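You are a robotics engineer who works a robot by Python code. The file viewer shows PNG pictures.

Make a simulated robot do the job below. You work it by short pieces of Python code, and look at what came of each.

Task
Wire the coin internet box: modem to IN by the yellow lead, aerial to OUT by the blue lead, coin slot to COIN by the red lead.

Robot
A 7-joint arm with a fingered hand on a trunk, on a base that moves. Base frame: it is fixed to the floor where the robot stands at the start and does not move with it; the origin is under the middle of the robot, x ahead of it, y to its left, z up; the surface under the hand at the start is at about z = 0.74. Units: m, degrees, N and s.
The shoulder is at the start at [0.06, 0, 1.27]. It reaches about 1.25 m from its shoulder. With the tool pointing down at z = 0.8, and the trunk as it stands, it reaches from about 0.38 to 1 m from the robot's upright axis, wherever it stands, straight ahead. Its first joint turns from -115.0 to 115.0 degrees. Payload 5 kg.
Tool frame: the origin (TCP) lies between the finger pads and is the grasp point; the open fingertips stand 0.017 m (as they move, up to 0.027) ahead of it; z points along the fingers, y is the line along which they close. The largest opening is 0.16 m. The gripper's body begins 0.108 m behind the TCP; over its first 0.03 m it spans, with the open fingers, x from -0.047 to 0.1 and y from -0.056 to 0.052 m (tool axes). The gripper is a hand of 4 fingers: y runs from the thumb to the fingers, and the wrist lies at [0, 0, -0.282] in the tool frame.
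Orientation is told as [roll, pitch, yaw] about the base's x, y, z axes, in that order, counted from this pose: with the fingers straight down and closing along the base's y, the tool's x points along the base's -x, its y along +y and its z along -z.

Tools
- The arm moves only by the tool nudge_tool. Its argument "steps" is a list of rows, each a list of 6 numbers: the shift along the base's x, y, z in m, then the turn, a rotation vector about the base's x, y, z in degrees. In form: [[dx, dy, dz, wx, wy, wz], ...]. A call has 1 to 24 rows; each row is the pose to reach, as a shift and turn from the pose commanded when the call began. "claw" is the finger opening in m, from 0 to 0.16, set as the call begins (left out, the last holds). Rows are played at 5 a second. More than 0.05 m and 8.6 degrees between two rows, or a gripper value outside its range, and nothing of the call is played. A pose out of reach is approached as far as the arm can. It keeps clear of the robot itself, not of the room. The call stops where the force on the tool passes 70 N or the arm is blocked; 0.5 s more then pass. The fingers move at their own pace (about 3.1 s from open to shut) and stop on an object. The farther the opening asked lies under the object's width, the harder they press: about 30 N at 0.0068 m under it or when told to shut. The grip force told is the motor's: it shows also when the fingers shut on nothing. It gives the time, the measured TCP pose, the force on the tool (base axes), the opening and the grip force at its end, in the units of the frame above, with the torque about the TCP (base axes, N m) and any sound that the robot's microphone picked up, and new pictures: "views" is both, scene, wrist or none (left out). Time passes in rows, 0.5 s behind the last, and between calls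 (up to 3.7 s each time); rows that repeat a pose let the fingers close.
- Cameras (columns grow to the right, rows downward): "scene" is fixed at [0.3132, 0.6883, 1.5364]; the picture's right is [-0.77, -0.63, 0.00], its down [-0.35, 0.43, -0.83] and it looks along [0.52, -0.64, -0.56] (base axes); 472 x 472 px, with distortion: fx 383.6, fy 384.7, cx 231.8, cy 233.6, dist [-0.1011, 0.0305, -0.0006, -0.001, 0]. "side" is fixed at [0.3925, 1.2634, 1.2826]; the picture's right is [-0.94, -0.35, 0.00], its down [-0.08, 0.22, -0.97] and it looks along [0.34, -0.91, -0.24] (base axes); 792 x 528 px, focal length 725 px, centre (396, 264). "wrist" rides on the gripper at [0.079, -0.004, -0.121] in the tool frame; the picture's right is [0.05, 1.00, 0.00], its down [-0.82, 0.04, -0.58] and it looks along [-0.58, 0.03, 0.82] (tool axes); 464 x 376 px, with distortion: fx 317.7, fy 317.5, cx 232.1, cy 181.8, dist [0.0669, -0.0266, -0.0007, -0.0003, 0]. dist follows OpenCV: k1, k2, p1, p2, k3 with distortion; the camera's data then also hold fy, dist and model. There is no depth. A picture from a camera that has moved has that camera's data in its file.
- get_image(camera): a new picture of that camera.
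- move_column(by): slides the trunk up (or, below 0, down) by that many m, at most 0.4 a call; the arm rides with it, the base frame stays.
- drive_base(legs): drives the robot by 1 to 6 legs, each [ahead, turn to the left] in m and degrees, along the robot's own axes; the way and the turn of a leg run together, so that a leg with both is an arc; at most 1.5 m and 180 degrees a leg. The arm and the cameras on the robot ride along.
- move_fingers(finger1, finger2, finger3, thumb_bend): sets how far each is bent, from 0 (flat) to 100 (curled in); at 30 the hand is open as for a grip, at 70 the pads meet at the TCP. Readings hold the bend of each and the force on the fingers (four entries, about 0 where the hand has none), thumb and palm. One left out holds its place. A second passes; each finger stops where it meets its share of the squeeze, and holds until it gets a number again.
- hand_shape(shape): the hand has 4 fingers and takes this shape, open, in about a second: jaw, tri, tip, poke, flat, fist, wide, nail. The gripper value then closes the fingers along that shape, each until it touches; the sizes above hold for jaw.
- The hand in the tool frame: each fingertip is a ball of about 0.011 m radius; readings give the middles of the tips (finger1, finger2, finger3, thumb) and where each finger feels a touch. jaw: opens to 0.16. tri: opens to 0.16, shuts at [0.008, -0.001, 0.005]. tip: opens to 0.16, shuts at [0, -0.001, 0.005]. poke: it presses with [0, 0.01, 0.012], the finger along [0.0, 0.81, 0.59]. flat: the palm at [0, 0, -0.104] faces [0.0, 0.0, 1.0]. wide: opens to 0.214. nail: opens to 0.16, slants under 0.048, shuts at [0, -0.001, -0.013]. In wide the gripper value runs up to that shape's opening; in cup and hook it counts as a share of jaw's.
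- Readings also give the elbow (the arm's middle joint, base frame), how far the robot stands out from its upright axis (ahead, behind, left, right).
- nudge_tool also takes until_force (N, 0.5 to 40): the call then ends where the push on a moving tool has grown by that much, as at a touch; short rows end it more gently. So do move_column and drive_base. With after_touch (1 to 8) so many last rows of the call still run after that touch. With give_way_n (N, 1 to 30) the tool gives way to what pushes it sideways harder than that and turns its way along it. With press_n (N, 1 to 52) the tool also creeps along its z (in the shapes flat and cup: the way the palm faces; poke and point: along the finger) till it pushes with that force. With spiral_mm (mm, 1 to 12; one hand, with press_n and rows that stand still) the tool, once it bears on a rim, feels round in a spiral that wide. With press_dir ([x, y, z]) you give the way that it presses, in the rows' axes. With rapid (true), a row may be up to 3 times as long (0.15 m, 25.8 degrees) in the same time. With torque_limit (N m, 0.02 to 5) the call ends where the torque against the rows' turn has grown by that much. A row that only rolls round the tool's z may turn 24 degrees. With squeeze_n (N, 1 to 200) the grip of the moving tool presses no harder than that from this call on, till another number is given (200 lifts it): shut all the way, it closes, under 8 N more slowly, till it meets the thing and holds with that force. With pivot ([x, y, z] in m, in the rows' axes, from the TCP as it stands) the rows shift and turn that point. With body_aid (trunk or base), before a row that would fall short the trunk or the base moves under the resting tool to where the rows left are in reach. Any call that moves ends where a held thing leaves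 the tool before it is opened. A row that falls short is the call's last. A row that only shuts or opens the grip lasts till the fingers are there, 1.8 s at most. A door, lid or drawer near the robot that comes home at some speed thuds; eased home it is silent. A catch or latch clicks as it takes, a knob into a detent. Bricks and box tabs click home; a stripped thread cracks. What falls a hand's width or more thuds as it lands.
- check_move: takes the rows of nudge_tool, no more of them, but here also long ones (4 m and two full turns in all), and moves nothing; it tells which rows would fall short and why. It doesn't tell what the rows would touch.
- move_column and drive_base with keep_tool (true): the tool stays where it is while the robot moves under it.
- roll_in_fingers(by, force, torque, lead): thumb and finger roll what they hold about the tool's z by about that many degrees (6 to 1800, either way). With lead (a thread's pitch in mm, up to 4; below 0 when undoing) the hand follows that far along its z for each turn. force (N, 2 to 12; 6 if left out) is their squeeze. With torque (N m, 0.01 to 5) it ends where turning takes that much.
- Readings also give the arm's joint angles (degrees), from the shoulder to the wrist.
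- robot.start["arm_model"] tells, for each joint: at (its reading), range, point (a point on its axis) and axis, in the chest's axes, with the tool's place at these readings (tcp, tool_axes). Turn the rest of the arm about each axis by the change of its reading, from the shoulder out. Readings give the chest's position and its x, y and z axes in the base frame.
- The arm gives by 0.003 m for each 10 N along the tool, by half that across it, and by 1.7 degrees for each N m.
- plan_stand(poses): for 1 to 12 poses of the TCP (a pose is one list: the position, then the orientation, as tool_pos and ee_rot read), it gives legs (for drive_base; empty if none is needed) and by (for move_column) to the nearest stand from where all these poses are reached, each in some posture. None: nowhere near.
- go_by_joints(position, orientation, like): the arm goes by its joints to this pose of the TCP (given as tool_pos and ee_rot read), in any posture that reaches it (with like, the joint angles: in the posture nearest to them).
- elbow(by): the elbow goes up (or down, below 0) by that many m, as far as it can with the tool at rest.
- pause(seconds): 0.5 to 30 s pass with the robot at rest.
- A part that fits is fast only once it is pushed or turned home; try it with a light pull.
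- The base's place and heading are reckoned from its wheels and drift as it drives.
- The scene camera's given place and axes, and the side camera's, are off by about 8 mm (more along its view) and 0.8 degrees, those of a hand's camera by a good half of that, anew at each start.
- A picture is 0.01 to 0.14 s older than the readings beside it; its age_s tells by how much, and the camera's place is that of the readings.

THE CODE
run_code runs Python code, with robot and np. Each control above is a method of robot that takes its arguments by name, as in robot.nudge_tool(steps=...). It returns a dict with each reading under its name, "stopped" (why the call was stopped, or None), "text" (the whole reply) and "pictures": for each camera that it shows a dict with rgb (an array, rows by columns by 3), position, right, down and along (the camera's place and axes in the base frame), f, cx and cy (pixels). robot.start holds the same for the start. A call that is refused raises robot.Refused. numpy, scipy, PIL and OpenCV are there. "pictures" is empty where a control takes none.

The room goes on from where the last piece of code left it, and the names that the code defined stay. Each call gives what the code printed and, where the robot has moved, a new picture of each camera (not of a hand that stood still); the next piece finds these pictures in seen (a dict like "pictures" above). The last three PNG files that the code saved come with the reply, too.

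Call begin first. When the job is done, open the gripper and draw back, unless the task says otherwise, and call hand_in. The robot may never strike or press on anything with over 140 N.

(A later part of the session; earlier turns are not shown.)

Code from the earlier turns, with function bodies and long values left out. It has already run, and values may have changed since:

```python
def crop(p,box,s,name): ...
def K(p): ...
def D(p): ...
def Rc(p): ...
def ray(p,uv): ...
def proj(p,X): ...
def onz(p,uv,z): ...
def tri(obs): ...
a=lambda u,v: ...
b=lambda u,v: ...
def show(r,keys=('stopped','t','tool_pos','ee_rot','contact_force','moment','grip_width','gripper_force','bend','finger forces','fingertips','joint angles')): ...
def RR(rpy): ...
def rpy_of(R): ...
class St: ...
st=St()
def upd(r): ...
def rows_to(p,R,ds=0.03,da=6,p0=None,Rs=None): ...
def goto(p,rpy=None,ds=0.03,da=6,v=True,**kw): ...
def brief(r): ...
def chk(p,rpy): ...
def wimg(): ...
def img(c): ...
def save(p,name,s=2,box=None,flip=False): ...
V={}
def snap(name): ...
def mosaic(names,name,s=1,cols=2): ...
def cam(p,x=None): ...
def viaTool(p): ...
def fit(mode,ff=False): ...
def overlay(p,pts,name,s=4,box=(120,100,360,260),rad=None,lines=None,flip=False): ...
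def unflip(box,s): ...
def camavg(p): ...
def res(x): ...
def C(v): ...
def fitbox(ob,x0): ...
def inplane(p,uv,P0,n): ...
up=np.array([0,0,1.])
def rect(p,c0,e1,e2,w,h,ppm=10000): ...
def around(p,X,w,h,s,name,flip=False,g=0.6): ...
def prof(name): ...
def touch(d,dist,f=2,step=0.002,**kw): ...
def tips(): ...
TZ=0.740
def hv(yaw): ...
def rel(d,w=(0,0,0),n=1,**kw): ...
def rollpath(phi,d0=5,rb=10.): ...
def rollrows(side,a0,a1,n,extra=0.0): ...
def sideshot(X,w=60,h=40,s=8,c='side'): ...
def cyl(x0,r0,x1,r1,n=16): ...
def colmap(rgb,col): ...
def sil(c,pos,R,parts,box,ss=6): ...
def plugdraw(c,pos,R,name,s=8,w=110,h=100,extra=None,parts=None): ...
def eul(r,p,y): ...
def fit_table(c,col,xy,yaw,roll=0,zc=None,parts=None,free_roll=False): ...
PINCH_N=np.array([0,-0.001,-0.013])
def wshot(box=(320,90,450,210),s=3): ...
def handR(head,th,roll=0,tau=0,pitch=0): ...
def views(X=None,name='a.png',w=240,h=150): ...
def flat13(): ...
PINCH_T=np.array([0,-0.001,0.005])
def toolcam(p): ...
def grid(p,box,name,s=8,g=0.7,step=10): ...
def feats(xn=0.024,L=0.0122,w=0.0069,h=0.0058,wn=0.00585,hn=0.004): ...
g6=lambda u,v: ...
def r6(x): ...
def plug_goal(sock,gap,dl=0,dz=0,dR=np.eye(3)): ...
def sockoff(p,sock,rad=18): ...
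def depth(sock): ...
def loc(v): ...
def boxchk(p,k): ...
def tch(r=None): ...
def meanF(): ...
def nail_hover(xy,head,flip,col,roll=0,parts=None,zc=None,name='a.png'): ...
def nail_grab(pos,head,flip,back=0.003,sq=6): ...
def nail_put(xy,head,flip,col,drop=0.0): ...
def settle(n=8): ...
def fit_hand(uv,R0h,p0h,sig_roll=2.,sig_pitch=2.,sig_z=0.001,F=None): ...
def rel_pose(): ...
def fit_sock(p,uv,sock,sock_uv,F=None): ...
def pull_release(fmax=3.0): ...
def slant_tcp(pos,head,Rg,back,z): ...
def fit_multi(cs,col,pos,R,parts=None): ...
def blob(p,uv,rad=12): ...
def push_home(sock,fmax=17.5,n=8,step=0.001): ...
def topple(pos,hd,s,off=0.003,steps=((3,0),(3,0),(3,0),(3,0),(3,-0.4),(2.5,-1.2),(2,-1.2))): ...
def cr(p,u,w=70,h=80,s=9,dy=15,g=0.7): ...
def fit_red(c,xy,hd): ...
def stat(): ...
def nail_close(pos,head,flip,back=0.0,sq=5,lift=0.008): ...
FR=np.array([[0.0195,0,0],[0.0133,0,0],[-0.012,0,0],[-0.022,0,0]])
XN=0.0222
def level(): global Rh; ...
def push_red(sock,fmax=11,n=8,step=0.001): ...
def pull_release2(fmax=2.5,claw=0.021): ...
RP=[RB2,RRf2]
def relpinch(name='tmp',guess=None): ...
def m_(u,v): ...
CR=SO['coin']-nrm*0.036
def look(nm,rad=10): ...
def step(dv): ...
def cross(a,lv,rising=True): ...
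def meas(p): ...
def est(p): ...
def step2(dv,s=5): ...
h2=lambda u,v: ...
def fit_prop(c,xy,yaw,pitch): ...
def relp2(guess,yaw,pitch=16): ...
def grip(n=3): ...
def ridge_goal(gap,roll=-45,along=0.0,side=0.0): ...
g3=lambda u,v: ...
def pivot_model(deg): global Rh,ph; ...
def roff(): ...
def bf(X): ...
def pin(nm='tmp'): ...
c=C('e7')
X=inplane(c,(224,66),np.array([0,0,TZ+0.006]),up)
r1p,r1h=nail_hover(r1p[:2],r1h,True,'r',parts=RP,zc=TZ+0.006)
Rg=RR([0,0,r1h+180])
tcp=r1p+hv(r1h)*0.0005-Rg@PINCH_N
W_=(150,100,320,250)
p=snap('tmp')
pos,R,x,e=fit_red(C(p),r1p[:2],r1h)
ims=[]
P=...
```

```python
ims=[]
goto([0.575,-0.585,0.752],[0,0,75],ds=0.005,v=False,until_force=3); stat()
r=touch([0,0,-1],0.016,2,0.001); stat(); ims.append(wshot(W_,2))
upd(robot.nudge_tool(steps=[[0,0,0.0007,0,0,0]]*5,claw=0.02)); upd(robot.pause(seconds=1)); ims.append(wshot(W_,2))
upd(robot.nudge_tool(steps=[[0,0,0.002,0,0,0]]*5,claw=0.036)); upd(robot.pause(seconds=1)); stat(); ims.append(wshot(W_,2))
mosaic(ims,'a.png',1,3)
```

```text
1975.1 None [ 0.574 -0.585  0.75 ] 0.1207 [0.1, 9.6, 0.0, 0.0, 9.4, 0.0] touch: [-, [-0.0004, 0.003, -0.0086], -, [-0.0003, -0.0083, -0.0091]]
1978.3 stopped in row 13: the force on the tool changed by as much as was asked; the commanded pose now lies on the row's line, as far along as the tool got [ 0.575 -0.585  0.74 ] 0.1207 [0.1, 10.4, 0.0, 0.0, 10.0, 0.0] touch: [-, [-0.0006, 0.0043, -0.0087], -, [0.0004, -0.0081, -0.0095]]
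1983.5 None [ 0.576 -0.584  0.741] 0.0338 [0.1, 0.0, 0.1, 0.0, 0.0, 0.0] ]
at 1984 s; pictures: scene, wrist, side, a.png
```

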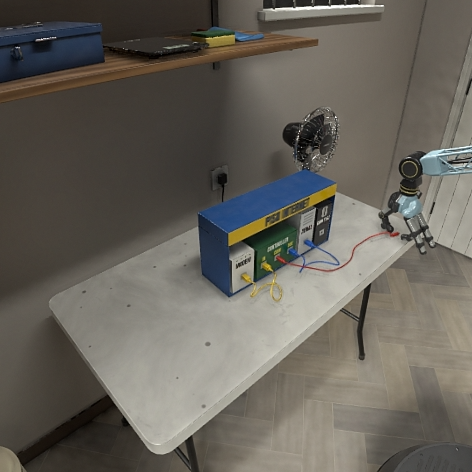

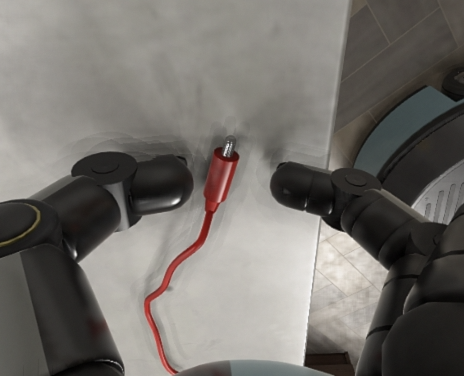

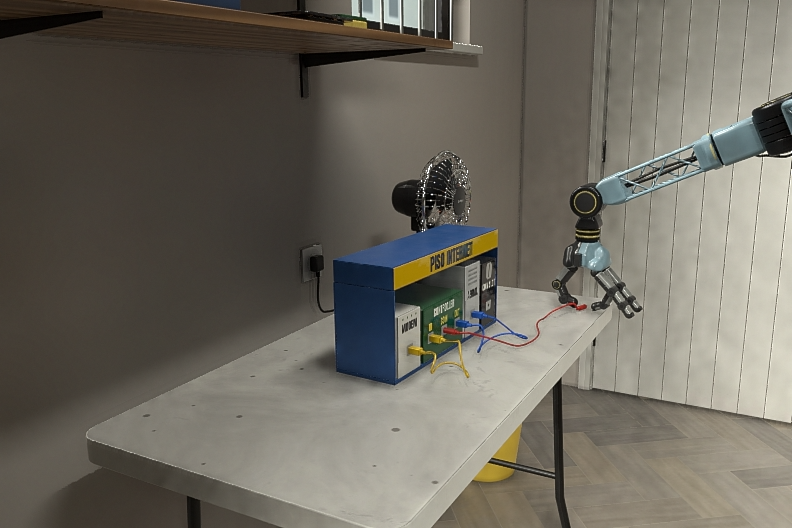

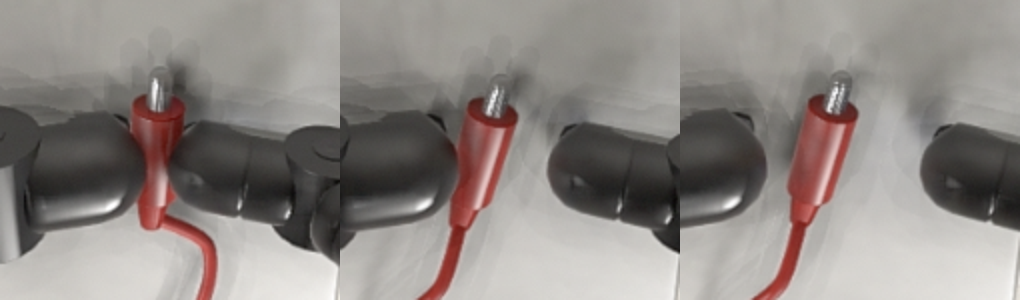

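```python
rel([0,0,0.045],n=5); p=snap('np')
r1p,R,x,e=fit_red(C(p),(0.579,-0.585),-118); r1h=x[2]; print(r1p,x,e)
rel([0,0,0.07],n=4)
upd(robot.nudge_tool(steps=[[0]*6]*4,claw=0.024))
for yw in (10,-55,r1h):
    goto([r1p[0],r1p[1],0.86],[0,0,yw],da=7,v=False)
print(st.r['joint angles'])
r1p,r1h=nail_hover(r1p[:2],r1h,False,'r',parts=RP,zc=TZ+0.006); stat()
mosaic([sideshot(r1p+[0.02,0.05,0],90,60,8),sideshot(r1p+[0.02,0.05,0],90,60,8,'scene')],'b.png',1,2)
```

```text
[ 0.5825 -0.584   0.746 ] [ 582.5268 -583.9537 -116.7325] 234.02877807617188
[81.6, 84.1, 62.9, 78.5, -77.8, 65.1, 19.9]
fit [ 0.5832 -0.5846  0.746 ] [ 583.1697 -584.5864 -117.2261] 186.34100341796875
1997.3 None [ 0.582 -0.586  0.785] 0.0236 [0.0, 0.0, 0.0, 0.0, 0.0, 0.0] ]
at 1997 s; pictures: scene, wrist, side, a.png, b.png
```

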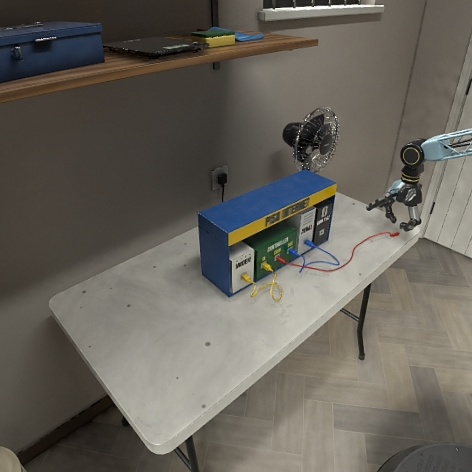

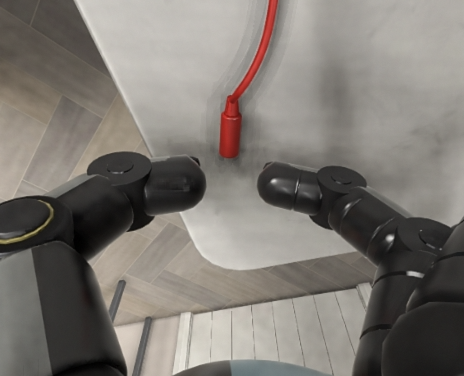

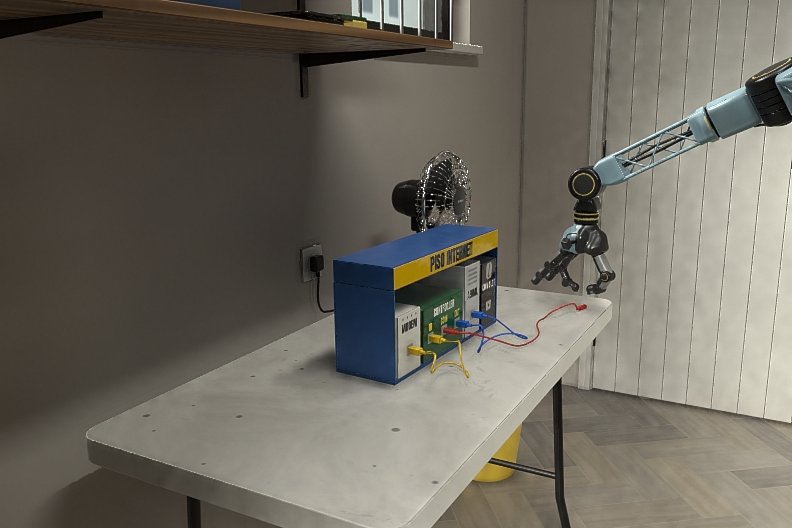

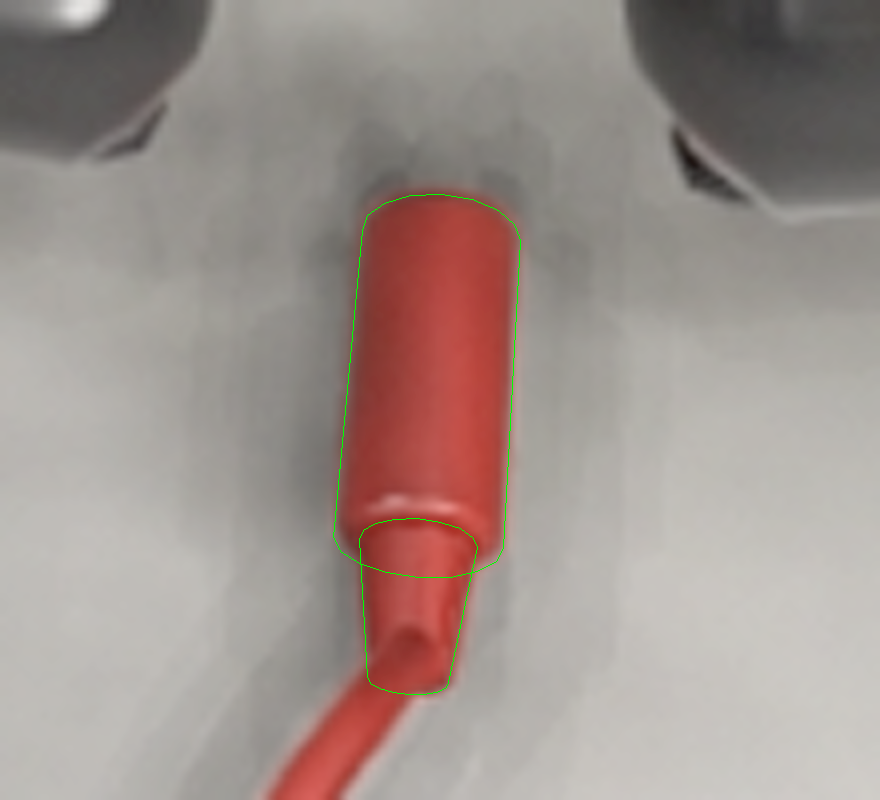

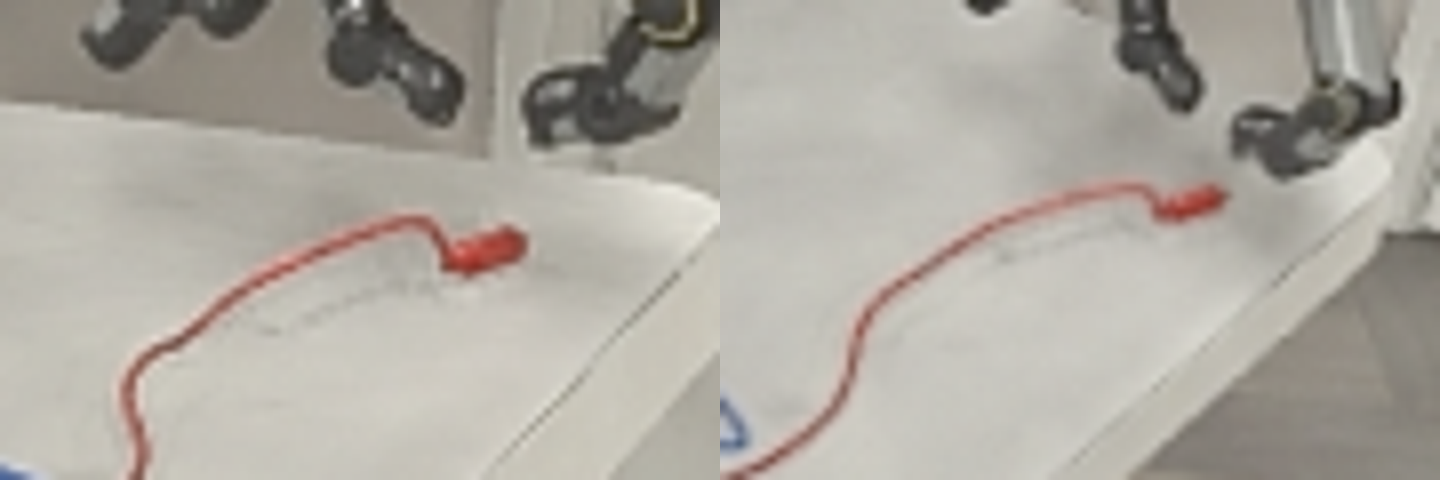

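```python
W_=(150,90,320,240)
ims=nail_close(r1p,r1h,False,back=0.0,sq=8,lift=0.006); ims=[]
flat13(); stat()
r=goto([0.572,-0.600,st.p[2]],[0,0,-87],ds=0.003,da=3,v=False,until_force=3); stat(); print(meanF()); ims.append(wshot(W_,2))
r=touch([0,0,-1],0.012,2,0.001); stat()
upd(robot.nudge_tool(steps=[[0,0,0.0007,0,0,0]]*5,claw=0.02)); upd(robot.pause(seconds=1)); ims.append(wshot(W_,2))
upd(robot.nudge_tool(steps=[[0,0,0.002,0,0,0]]*5,claw=0.036)); upd(robot.pause(seconds=1)); stat(); ims.append(wshot(W_,2))
mosaic(ims,'a.png',1,3)
mosaic([sideshot(r1p+[0.02,0.05,0],90,60,8),sideshot(r1p+[0.02,0.05,0],90,60,8,'scene')],'b.png',1,2)
```

```text
[ 0.5846 -0.5841  0.7387] [0.0, 1.5, 0.0, 0.0, 0.2, 0.1]
2004.1 None [ 0.585 -0.584  0.74 ] 0.0059 [2.8, 6.3, 2.9, 0.1, 6.4, 0.0] touch: [[0.0301, 0.1164, 0.0002], [-0.0003, 0.0036, -0.0107], [-0.0301, 0.1147, 0.0022], [-0.0002, -0.0078, -0
2005.2 None [ 0.585 -0.585  0.745] 0.0057 [2.4, 6.3, 2.4, 0.1, 6.3, 0.0] touch: [[0.0305, 0.1082, 0.0064], [-0.0004, 0.0042, -0.0107], [-0.0293, 0.1081, 0.0071], [-0.0003, -0.0077, -0
2010.1 None [ 0.583 -0.584  0.743] 0.1235 [0.0, 6.2, 0.1, 0.0, 6.2, 0.1] touch: [-, [0.0005, 0.0042, -0.0099], -, [0.0001, -0.0072, -0.0111]]
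2012.7 None [ 0.573 -0.6    0.741] 0.1235 [0.0, 6.3, 0.0, 0.0, 6.3, 0.0] touch: [-, [-0.0005, 0.0038, -0.0099], -, [-0.0007, -0.0068, -0.0101]]
[ 0.03 -0.1  -0.47]
2015.0 stopped in row 6: the force on the tool changed by as much as was asked; the commanded pose now lies on the row's line, as far along as the tool got [ 0.572 -0.601  0.739] 0.1235 [1.2, 6.2, 0.1, 0.0, 6.1, 0.2] touch: [[0.0304, 0.1183, 0.0006], [0.0001, 0.0042, -0.0103], -, [-0.0003, -0.0067, -0.0109]]
2020.1 None [ 0.573 -0.6    0.741] 0.0329 [0.1, 0.0, 0.0, 0.0, 0.0, 0.1] ]
at 2020 s; pictures: scene, wrist, side, a.png, b.png
```

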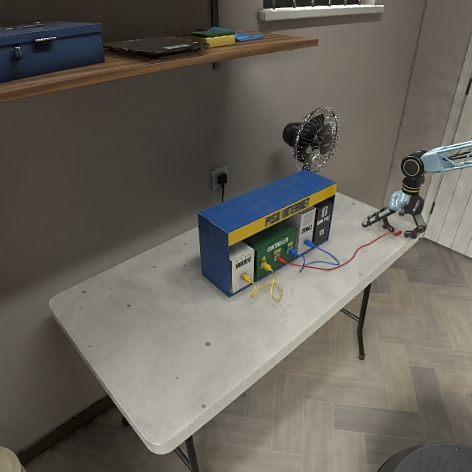

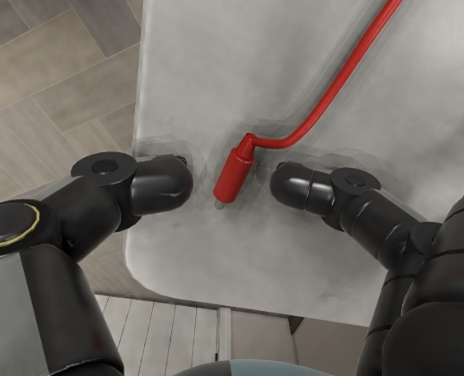

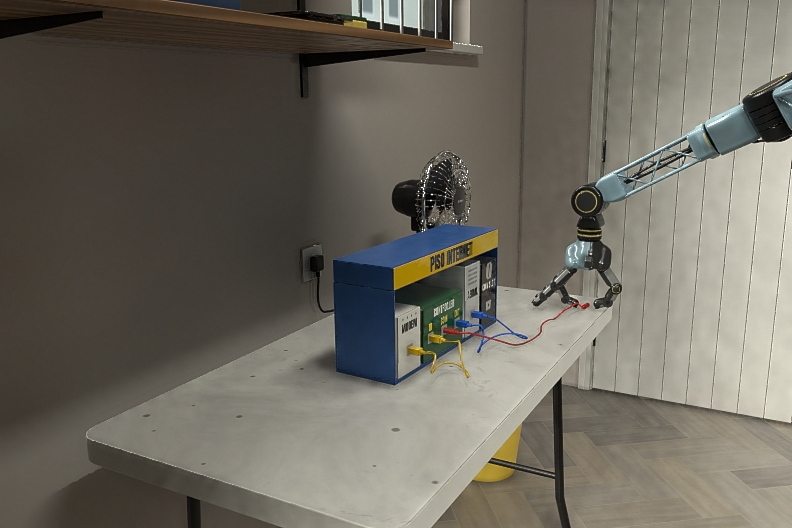

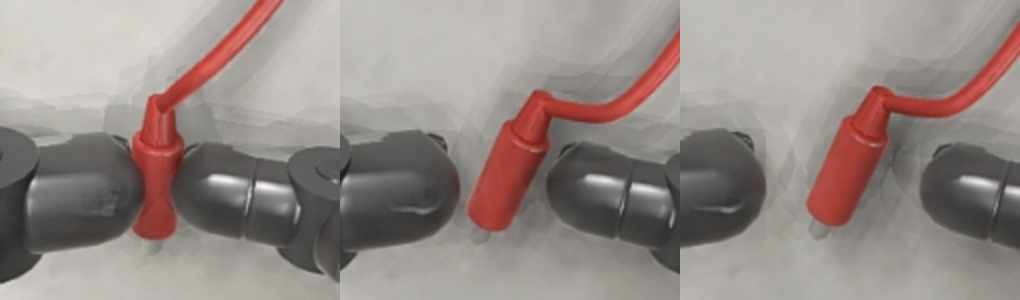

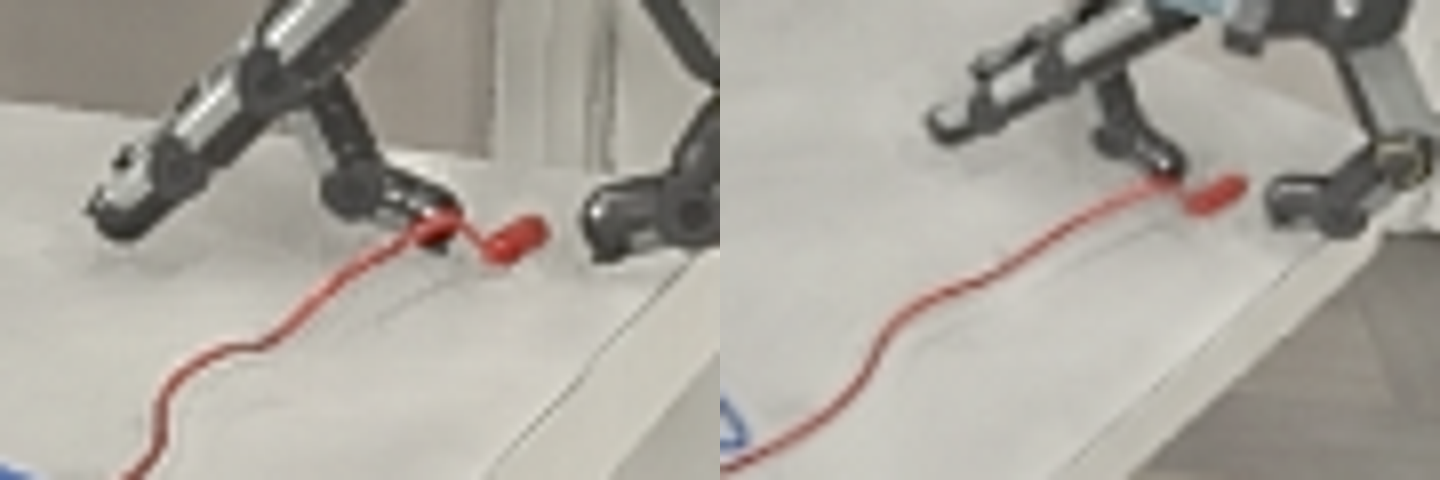

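```python
rel([0,0,0.03],n=4); p=snap('np')
r1p,R,x,e=fit_red(C(p),(0.575,-0.597),-107); r1h=x[2]; print(r1p,x,e)
upd(robot.nudge_tool(steps=[[0]*6]*4,claw=0.022))
goto([r1p[0],r1p[1],0.772],[0,0,r1h],da=5,v=False)
Rg=RR([0,0,r1h]); tcp=r1p+hv(r1h)*0.002-Rg@PINCH_N; tcp[2]=TZ+0.011
goto(tcp,Rg,ds=0.008,v=False,until_force=3)
r=touch([0,0,-1],0.016,2.5,0.001); stat(); ims=[wshot(W_,2)]
p=snap('tmp'); pos,R,x,e=fit_red(C(p),r1p[:2],r1h); P=st.p+st.R@PINCH_N; o=np.array([(P-pos)@hv(x[2]),(P-pos)@hv(x[2]+90)])*1000; print(pos,x,e,o)
if abs(o[0])<6 and abs(o[1])<4:
    r=upd(robot.nudge_tool(steps=[[0]*6]*6,claw=0.0,squeeze_n=8,press_n=3)); stat()
    r=rel([0,0,0.008],n=3); flat13(); stat(); ims.append(wshot(W_,2))
    r=goto([0.569,-0.604,st.p[2]],[0,0,-74],ds=0.003,da=3,v=False,until_force=3); stat(); print(meanF()); ims.append(wshot(W_,2))
    r=touch([0,0,-1],0.012,2,0.001); stat()
    upd(robot.nudge_tool(steps=[[0,0,0.0007,0,0,0]]*5,claw=0.02)); upd(robot.pause(seconds=1)); ims.append(wshot(W_,2))
    upd(robot.nudge_tool(steps=[[0,0,0.002,0,0,0]]*5,claw=0.036)); upd(robot.pause(seconds=1)); stat(); ims.append(wshot(W_,2))
mosaic(ims,'a.png',1,3)
```

```text
[ 0.5754 -0.5997  0.746 ] [ 575.363  -599.7017 -105.3871] 281.8798522949219
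2030.2 stopped in row 16: the force on the tool changed by as much as was asked; the commanded pose now lies on the row's line, as far along as the tool got [ 0.576 -0.604  0.738] 0.0228 [0.1, 0.4, 0.0, 0.0, 1.1, 0.0] touch: [-, [0.0001, 0.0214, -0.0023], -, [-0.0001, -0.0242, -0.0015]]
[ 0.5749 -0.6001  0.746 ] [ 574.9306 -600.1466 -105.4159] 372.5478820800781 [3.3975 0.469 ]
2033.2 None [ 0.578 -0.603  0.742] 0.0061 [2.7, 6.1, 4.2, 0.0, 5.9, 0.0] touch: [[0.0306, 0.11, 0.0062], [-0.0006, 0.0046, -0.01], [-0.0297, 0.1096, 0.0047], [0.0, -0.0071, -0.0112]]
2039.5 None [ 0.575 -0.602  0.747] 0.1172 [0.0, 6.2, 0.0, 0.0, 5.9, 0.0] touch: [-, [0.0002, 0.0039, -0.0096], -, [0.0004, -0.0064, -0.0107]]
2042.1 None [ 0.57  -0.605  0.748] 0.1172 [0.0, 6.1, 0.1, 0.1, 5.9, 0.0] touch: [-, [0.0002, 0.0039, -0.0104], -, [-0.0006, -0.0072, -0.0105]]
[ 0.48  0.05 -0.59]
2044.5 stopped in row 6: the force on the tool changed by as much as was asked; the commanded pose now lies on the row's line, as far along as the tool got [ 0.571 -0.604  0.744] 0.1161 [2.2, 6.1, 0.0, 0.0, 6.0, 0.0] touch: [[0.0291, 0.1107, 0.0056], [0.0, 0.0042, -0.0103], -, [0.0001, -0.0074, -0.0114]]
2049.8 None [ 0.568 -0.605  0.746] 0.0349 [0.0, 0.0, 0.1, 0.0, 0.0, 0.0] ]
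at 2050 s; pictures: scene, wrist, side, a.png
```

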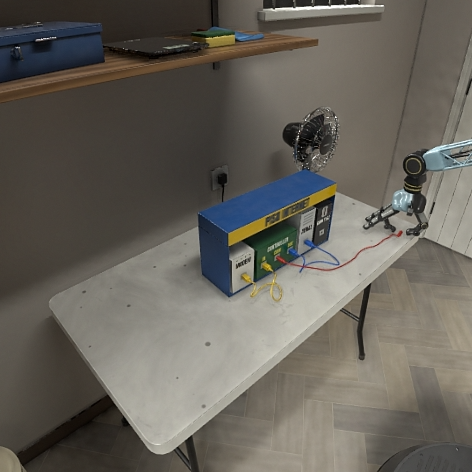

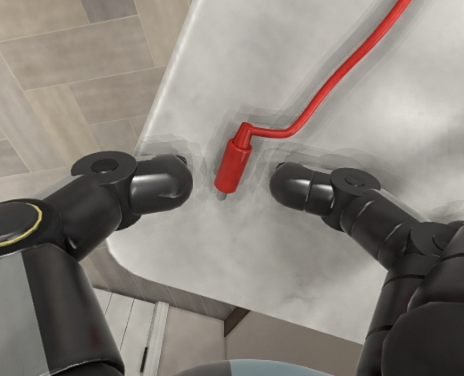

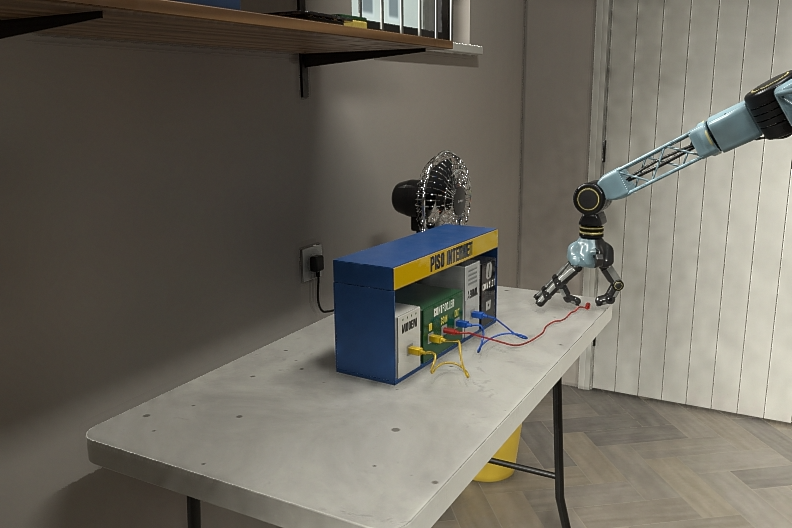

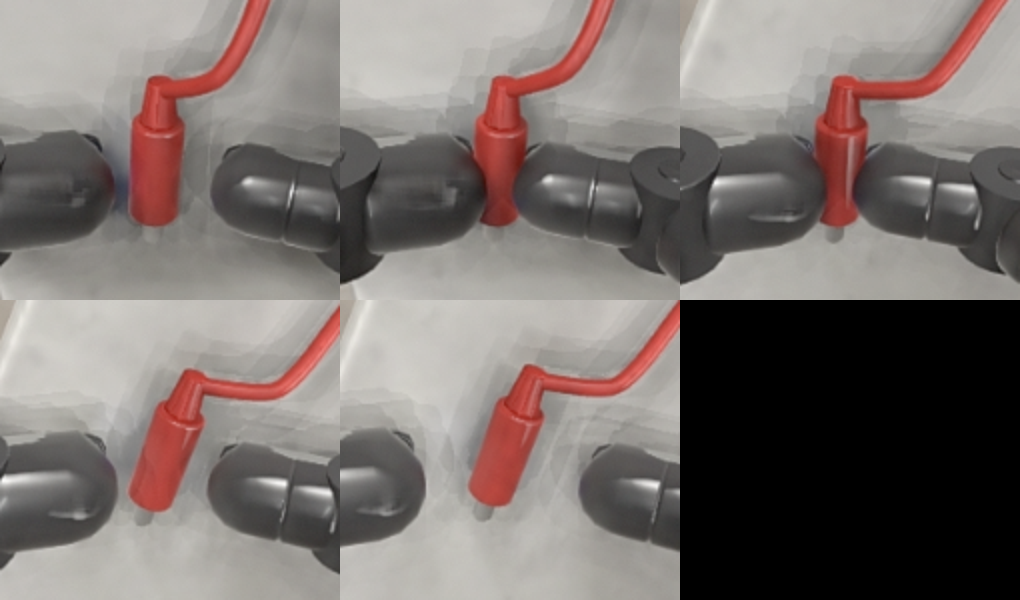

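```python
rel(up*0.04)
stat()
```

```text
2050.5 None [ 0.571 -0.605  0.786] 0.0347 [0.1, 0.0, 0.0, 0.0, 0.0, 0.1] ]
at 2050 s; pictures: scene, wrist, side
```

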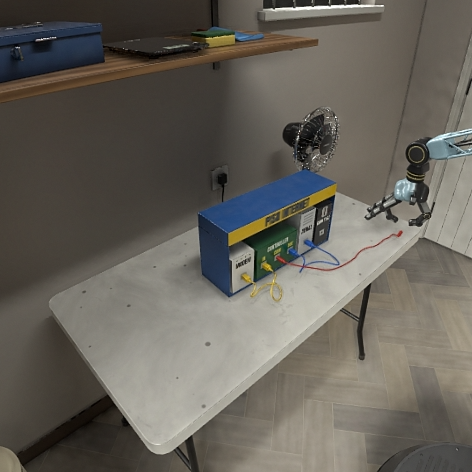

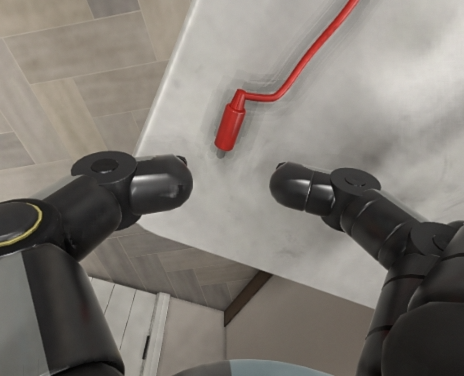

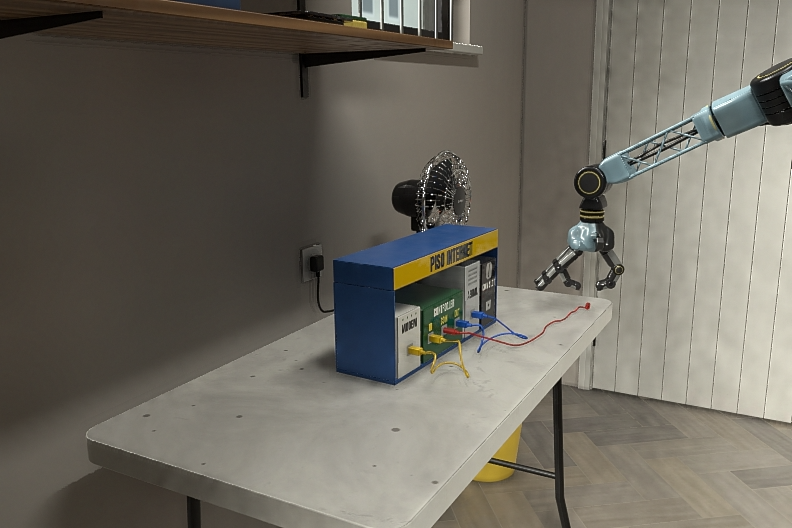

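```python
p=snap('z1'); pos,R,x,e=fit_red(C(p),(0.570,-0.600),-90); print(pos,x,e)
r1p=pos.copy(); head=x[2]
grid(p,(110,0,290,250),'a.png',4)
print(RP,FR,PINCH_T,PINCH_N,XN)
```

```text
[ 0.5694 -0.6022  0.746 ] [ 569.4245 -602.2308  -88.3218] 283.9031066894531
[array([[-0.012 ,  0.0061,  0.    ],
       [-0.012 ,  0.0056,  0.0023],
       [-0.012 ,  0.0043,  0.0043],
       [-0.012 ,  0.0023,  0.0056],
       [-0.012 ,  0.    ,  0.0061],
       [-0.012 , -0.0023,  0.0056],
       [-0.012 , -0.0043,  0.0043],
       [-0.012 , -0.0056,  0.0023],
       [-0.012 , -0.0061,  0.    ],
       [-0.012 , -0.0056, -0.0023],
       [-0.012 , -0.0043, -0.0043],
       [-0.012 , -0.0023, -0.0056],
       [-0.012 , -0.    , -0.0061],
       [-0.012 ,  0.0023, -0.0056],
       [-0.012 ,  0.0043, -0.0043],
       [-0.012 ,  0.0056, -0.0023],
       [ 0.0133,  0.0061,  0.    ],
       [ 0.0133,  0.0056,  0.0023],
       [ 0.0133,  0.0043,  0.0043],
       [ 0.0133,  0.0023,  0.0056],
       [ 0.0133,  0.    ,  0.0061],
       [ 0.0133, -0.0023,  0.0056],
       [ 0.0133, -0.0043,  0.0043],
       [ 0.0133, -0.0056,  0.0023],
       [ 0.0133, -0.0061,  0.    ],
       [ 0.0133, -0.0056, -0.0023],
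       [ 0.0133, -0.0043, -0.0043],
       [ 0.0133, -0.0023, -0.0056],
       [ 0.0133, -0.    , -0.0061],
       [ 0.0133,  0.0023, -0.0056],
       [ 0.0133,  0.0043, -0.0043],
       [ 0.0133,  0.0056, -0.0023]]), array([[-0.022 ,  0.0028,  0.    ],
       [-0.022 ,  0.0026,  0.0011],
       [-0.022 ,  0.002 ,  0.002 ],
       [-0.022 ,  0.0011,  0.0026],
       [-0.022 ,  0.    ,  0.0028],
       [-0.022 , -0.0011,  0.0026],
       [-0.022 , -0.002 ,  0.002 ],
       [-0.022 , -0.0026,  0.0011],
       [-0.022 , -0.0028,  0.    ],
       [-0.022 , -0.0026, -0.0011],
       [-0.022 , -0.002 , -0.002 ],
       [-0.022 , -0.0011, -0.0026],
       [-0.022 , -0.    , -0.0028],
       [-0.022 ,  0.0011, -0.0026],
       [-0.022 ,  0.002 , -0.002 ],
       [-0.022 ,  0.0026, -0.0011],
       [-0.012 ,  0.0042,  0.    ],
       [-0.012 ,  0.0039,  0.0016],
       [-0.012 ,  0.003 ,  0.003 ],
       [-0.012 ,  0.0016,  0.0039],
       [-0.012 ,  0.    ,  0.0042],
       [-0.012 , -0.0016,  0.0039],
       [-0.012 , -0.003 ,  0.003 ],
       [-0.012 , -0.0039,  0.0016],
       [-0.012 , -0.0042,  0.    ],
       [-0.012 , -0.0039, -0.0016],
       [-0.012 , -0.003 , -0.003 ],
       [-0.012 , -0.0016, -0.0039],
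       [-0.012 , -0.    , -0.0042],
       [-0.012 ,  0.0016, -0.0039],
       [-0.012 ,  0.003 , -0.003 ],
       [-0.012 ,  0.0039, -0.0016]])] [[ 0.0195  0.      0.    ]
 [ 0.0133  0.      0.    ]
 [-0.012   0.      0.    ]
 [-0.022   0.      0.    ]] [ 0.    -0.001  0.005] [ 0.    -0.001 -0.013] 0.0222
at 2051 s; pictures: scene, wrist, side, a.png
```

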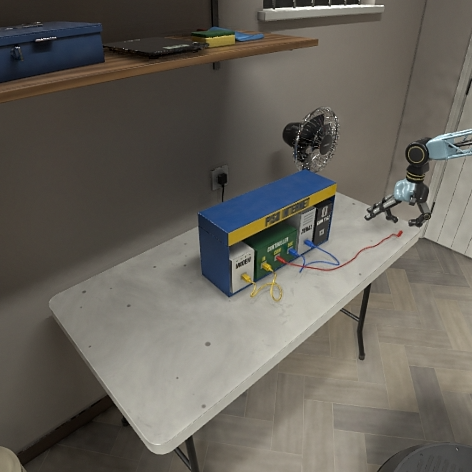

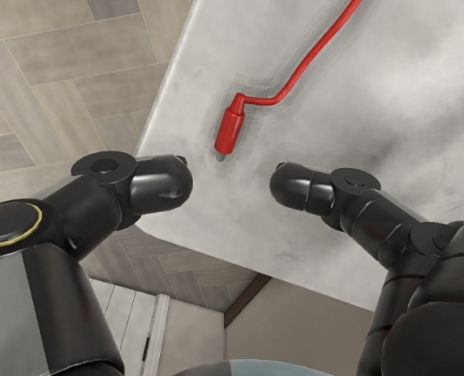

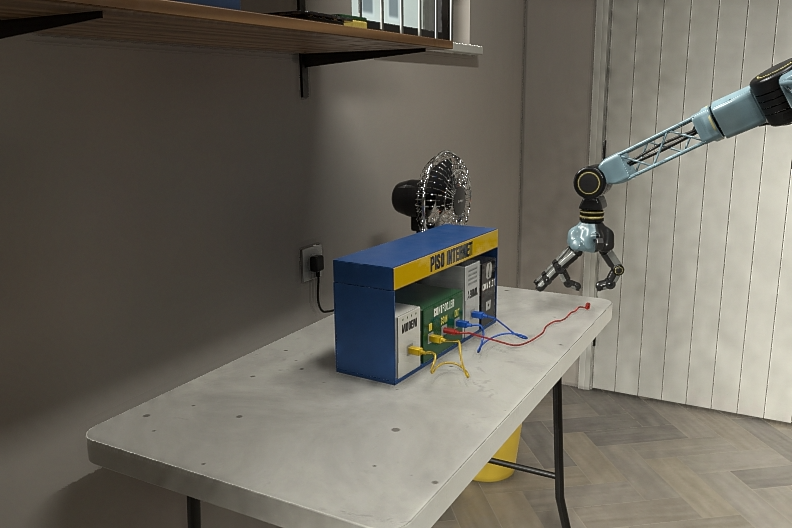

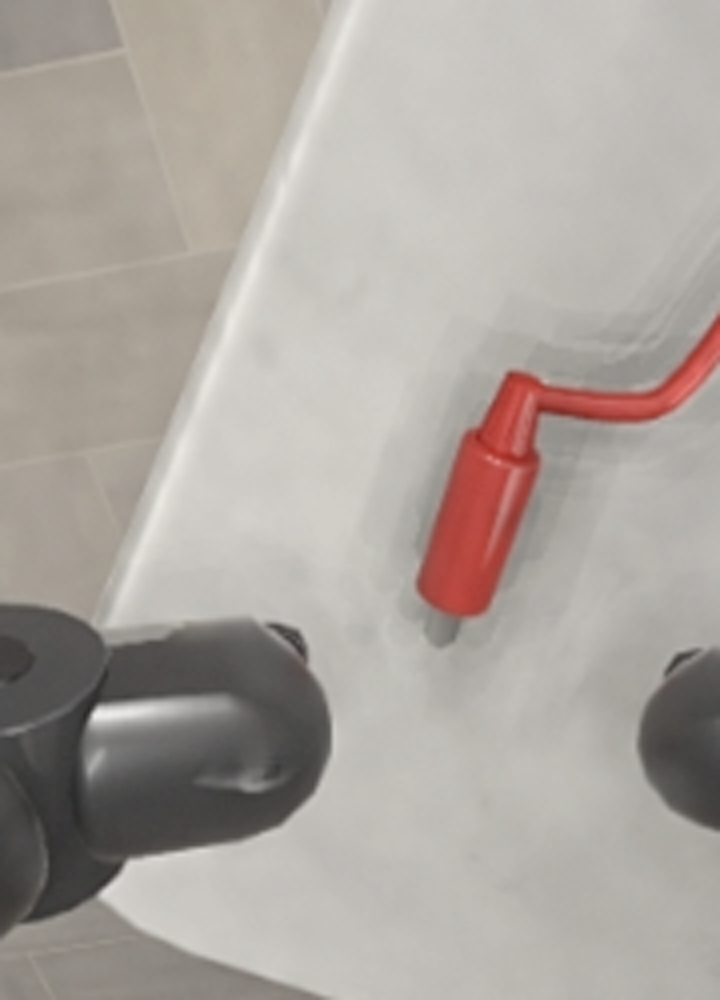

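```python
c=C(V['z1']); g=lambda u,v:(110+(u+.5)/4-.5,(v+.5)/4-.5)
for (u,v) in [(330,0),(238,250),(172,420),(103,600)]: print('sil',onz(c,g(u,v),TZ-0.004).round(4))
for (u,v) in [(356,0),(283,185),(228,335),(120,600)]: print('hl',onz(c,g(u,v),TZ-0.001).round(4))
goto([0.58,-0.585,0.91],None,v=False)
upd(robot.hand_shape(shape='tip')); upd(robot.nudge_tool(steps=[[0]*6]*3,claw=0.026))
for yw in (-150,-215,-250):
    goto([0.58,-0.585,0.91],[0,0,yw],v=False); stat(); print(np.round(st.r['joints'] if 'joints' in st.r else 0))
print(st.r.keys())
```

```text
sil [ 0.5307 -0.5467  0.736 ]
sil [ 0.5264 -0.5796  0.736 ]
sil [ 0.5226 -0.6068  0.736 ]
sil [ 0.518  -0.6412  0.736 ]
hl [ 0.5338 -0.5453  0.739 ]
hl [ 0.5304 -0.5686  0.739 ]
hl [ 0.5279 -0.5904  0.739 ]
hl [ 0.5209 -0.6383  0.739 ]
2060.1 None [ 0.578 -0.583  0.909] 0.0273 [0.1, 0.0, 0.0, 0.0, 0.0, 0.1] ]
0
2062.8 None [ 0.582 -0.585  0.911] 0.0273 [0.0, 0.0, 0.0, 0.1, 0.0, 0.0] ]
0
2064.5 None [ 0.577 -0.588  0.909] 0.0273 [0.0, 0.0, 0.0, 0.0, 0.0, 0.0] ]
0
dict_keys(['stopped', 'text', 't', 'tool_pos', 'ee_rot', 'contact_force', 'moment', 'grip_width', 'gripper_force', 'shape', 'bend', 'finger forces', 'fingertips', 'joint angles', 'elbow', "joints allow a turn about the tool's z of", 'trunk travel left (down, up)', 'robot x, y, heading', 'stands out', 'chest position', 'chest axes', 'pictures'])
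at 2064 s; pictures: scene, wrist, side
```

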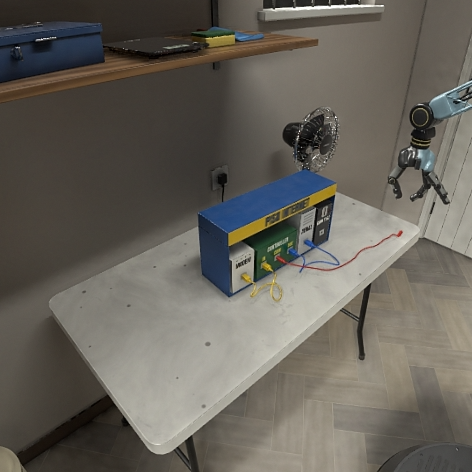

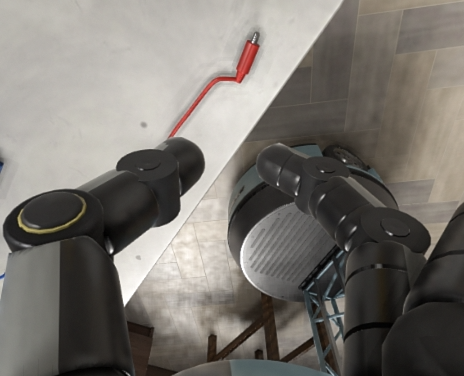

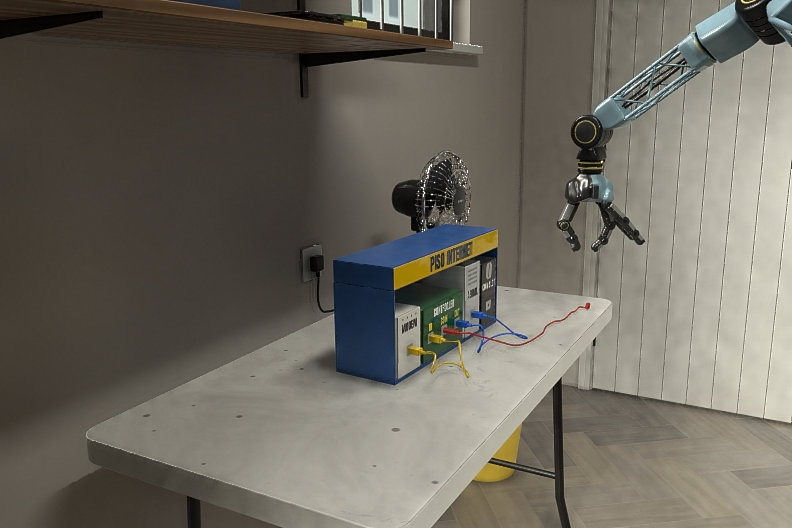

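```python
hd=-88.3
Rg=handR(hd,70,3.5,-3)
goto([0.58,-0.585,0.88],Rg,v=False); stat(); print(np.round(st.r['joint angles']))
goto(slant_tcp(r1p,hd,Rg,0.007,TZ+0.045),Rg,ds=0.02,v=False); stat()
upd(robot.nudge_tool(steps=[[0]*6]*5,claw=0.015)); stat()
pos,h_,o=relpinch('z2'); print(np.round(st.r['joint angles']), st.r['bend'])
```

```text
2068.5 None [ 0.582 -0.583  0.882] 0.0273 [0.0, 0.1, 0.1, 0.1, 0.0, 0.0] ]
[-18. 104. -67. 100.  28.   2. 174.]
2069.5 None [ 0.574 -0.587  0.834] 0.0273 [0.0, 0.1, 0.1, 0.0, 0.0, 0.0] ]
2071.5 None [ 0.574 -0.587  0.834] 0.0148 [0.1, 0.1, 0.0, 0.0, 0.0, 0.0] ]
plug [ 0.5702 -0.6031  0.746 ] -88.5 pinch ahead,left,z [-10.9   5.1  91.8] 213
[-18. 109. -66.  97.  34.   3. 174.] [2.0, 67.0, 1.0, 67.0]
at 2072 s; pictures: scene, wrist, side
```

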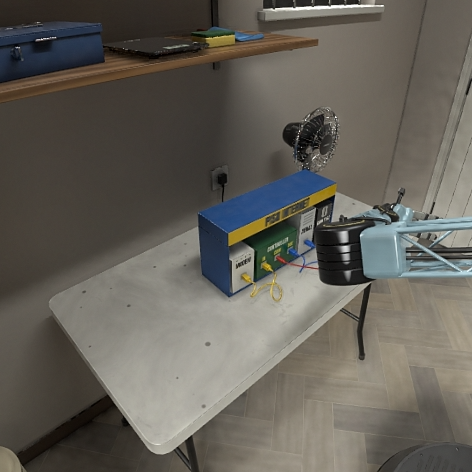

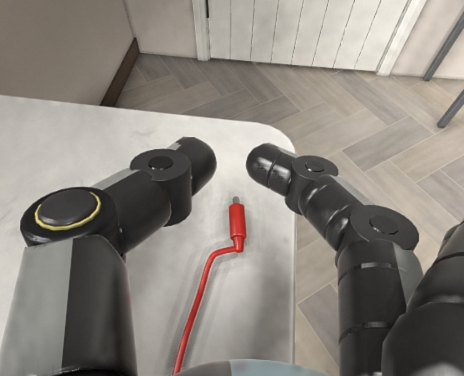

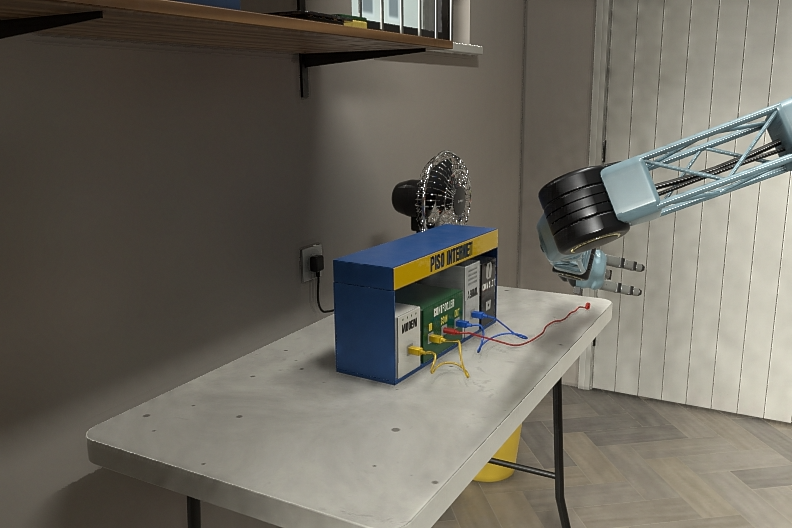

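```python
am=robot.start['arm_model']
print([j['range'] for j in am['joints']] if 'joints' in am else am)
print(st.r['text'])
chk(slant_tcp(r1p,hd,Rg,0.007,TZ+0.011),rpy_of(Rg))
```

```text
{'at': [49.06, 26.67, 25.26, 108.89, -15.02, 47.67, -105.96], 'range': [[-112.0, 112.0], [-18.0, 155.0], [-147.0, 147.0], [2.0, 147.0], [-164.0, 164.0], [-115.0, 115.0], [-172.0, 172.0]], 'point': [[0.0599, 0.0001, -0.0999], [0.0599, 0.0001, 0.0001], [0.104, -0.0507, 0.1339], [0.2435, -0.1835, 0.4286], [0.3723, -0.2319, 0.3602], [0.595, -0.2957, 0.1492], [0.595, -0.2957, 0.0792]], 'axis': [[0.0001, -0.0001, -1.0], [0.7555, 0.6552, 0.0], [0.2941, -0.3391, 0.8936], [0.4334, 0.8806, 0.1915], [0.7108, -0.2033, -0.6733], [0.275, 0.9614, 0.0], [0.0, 0.0, -1.0]], 'slides': [False, False, False, False, False, False, False], 'tcp': [0.595, -0.2957, -0.1325], 'tool_axes': [[-1.0, 0.0001, 0.0], [0.0001, 1.0, 0.0], [0.0, 0.0, -1.0]]}
t: 2072.0
tool_pos: [0.5741, -0.5874, 0.8335]
ee_rot: [-7.4, 69.7, 81.6]
contact_force: [-0.2, -0.5, 0.3]
mean force: [0.35, 0.28, -0.27]
moment: [0.0, -0.01, 0.03]
grip_width: 0.0148
gripper_force: 0.2
shape: tip
bend: [2.0, 67.0, 1.0, 67.0]
finger forces: [0.0, 0.0, 0.0, 0.0, 0.0, 0.1]
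fingertips: [[0.0298, 0.1247, -0.0146], [0.0, 0.0176, 0.0061], [-0.0304, 0.1259, -0.0143], [0.0, -0.0197, 0.0041]]
joint angles: [-17.5, 109.2, -66.4, 96.7, 33.5, 3.0, 173.6]
elbow: [0.5142, 0.1036, 1.0989]
trunk travel left (down, up): [-0.637, 0.353]
robot x, y, heading: [-0.0021, -0.0024, -0.0]
stands out: [0.651, 0.31, 0.35, 0.613]
chest position: [0.0003, 0.0007, 1.281]
chest axes: [[1.0, 0.0, -0.0001], [0.0, 1.0, 0.0], [0.0001, 0.0, 1.0]]
at 2072 s; pictures: scene, wrist, side
```

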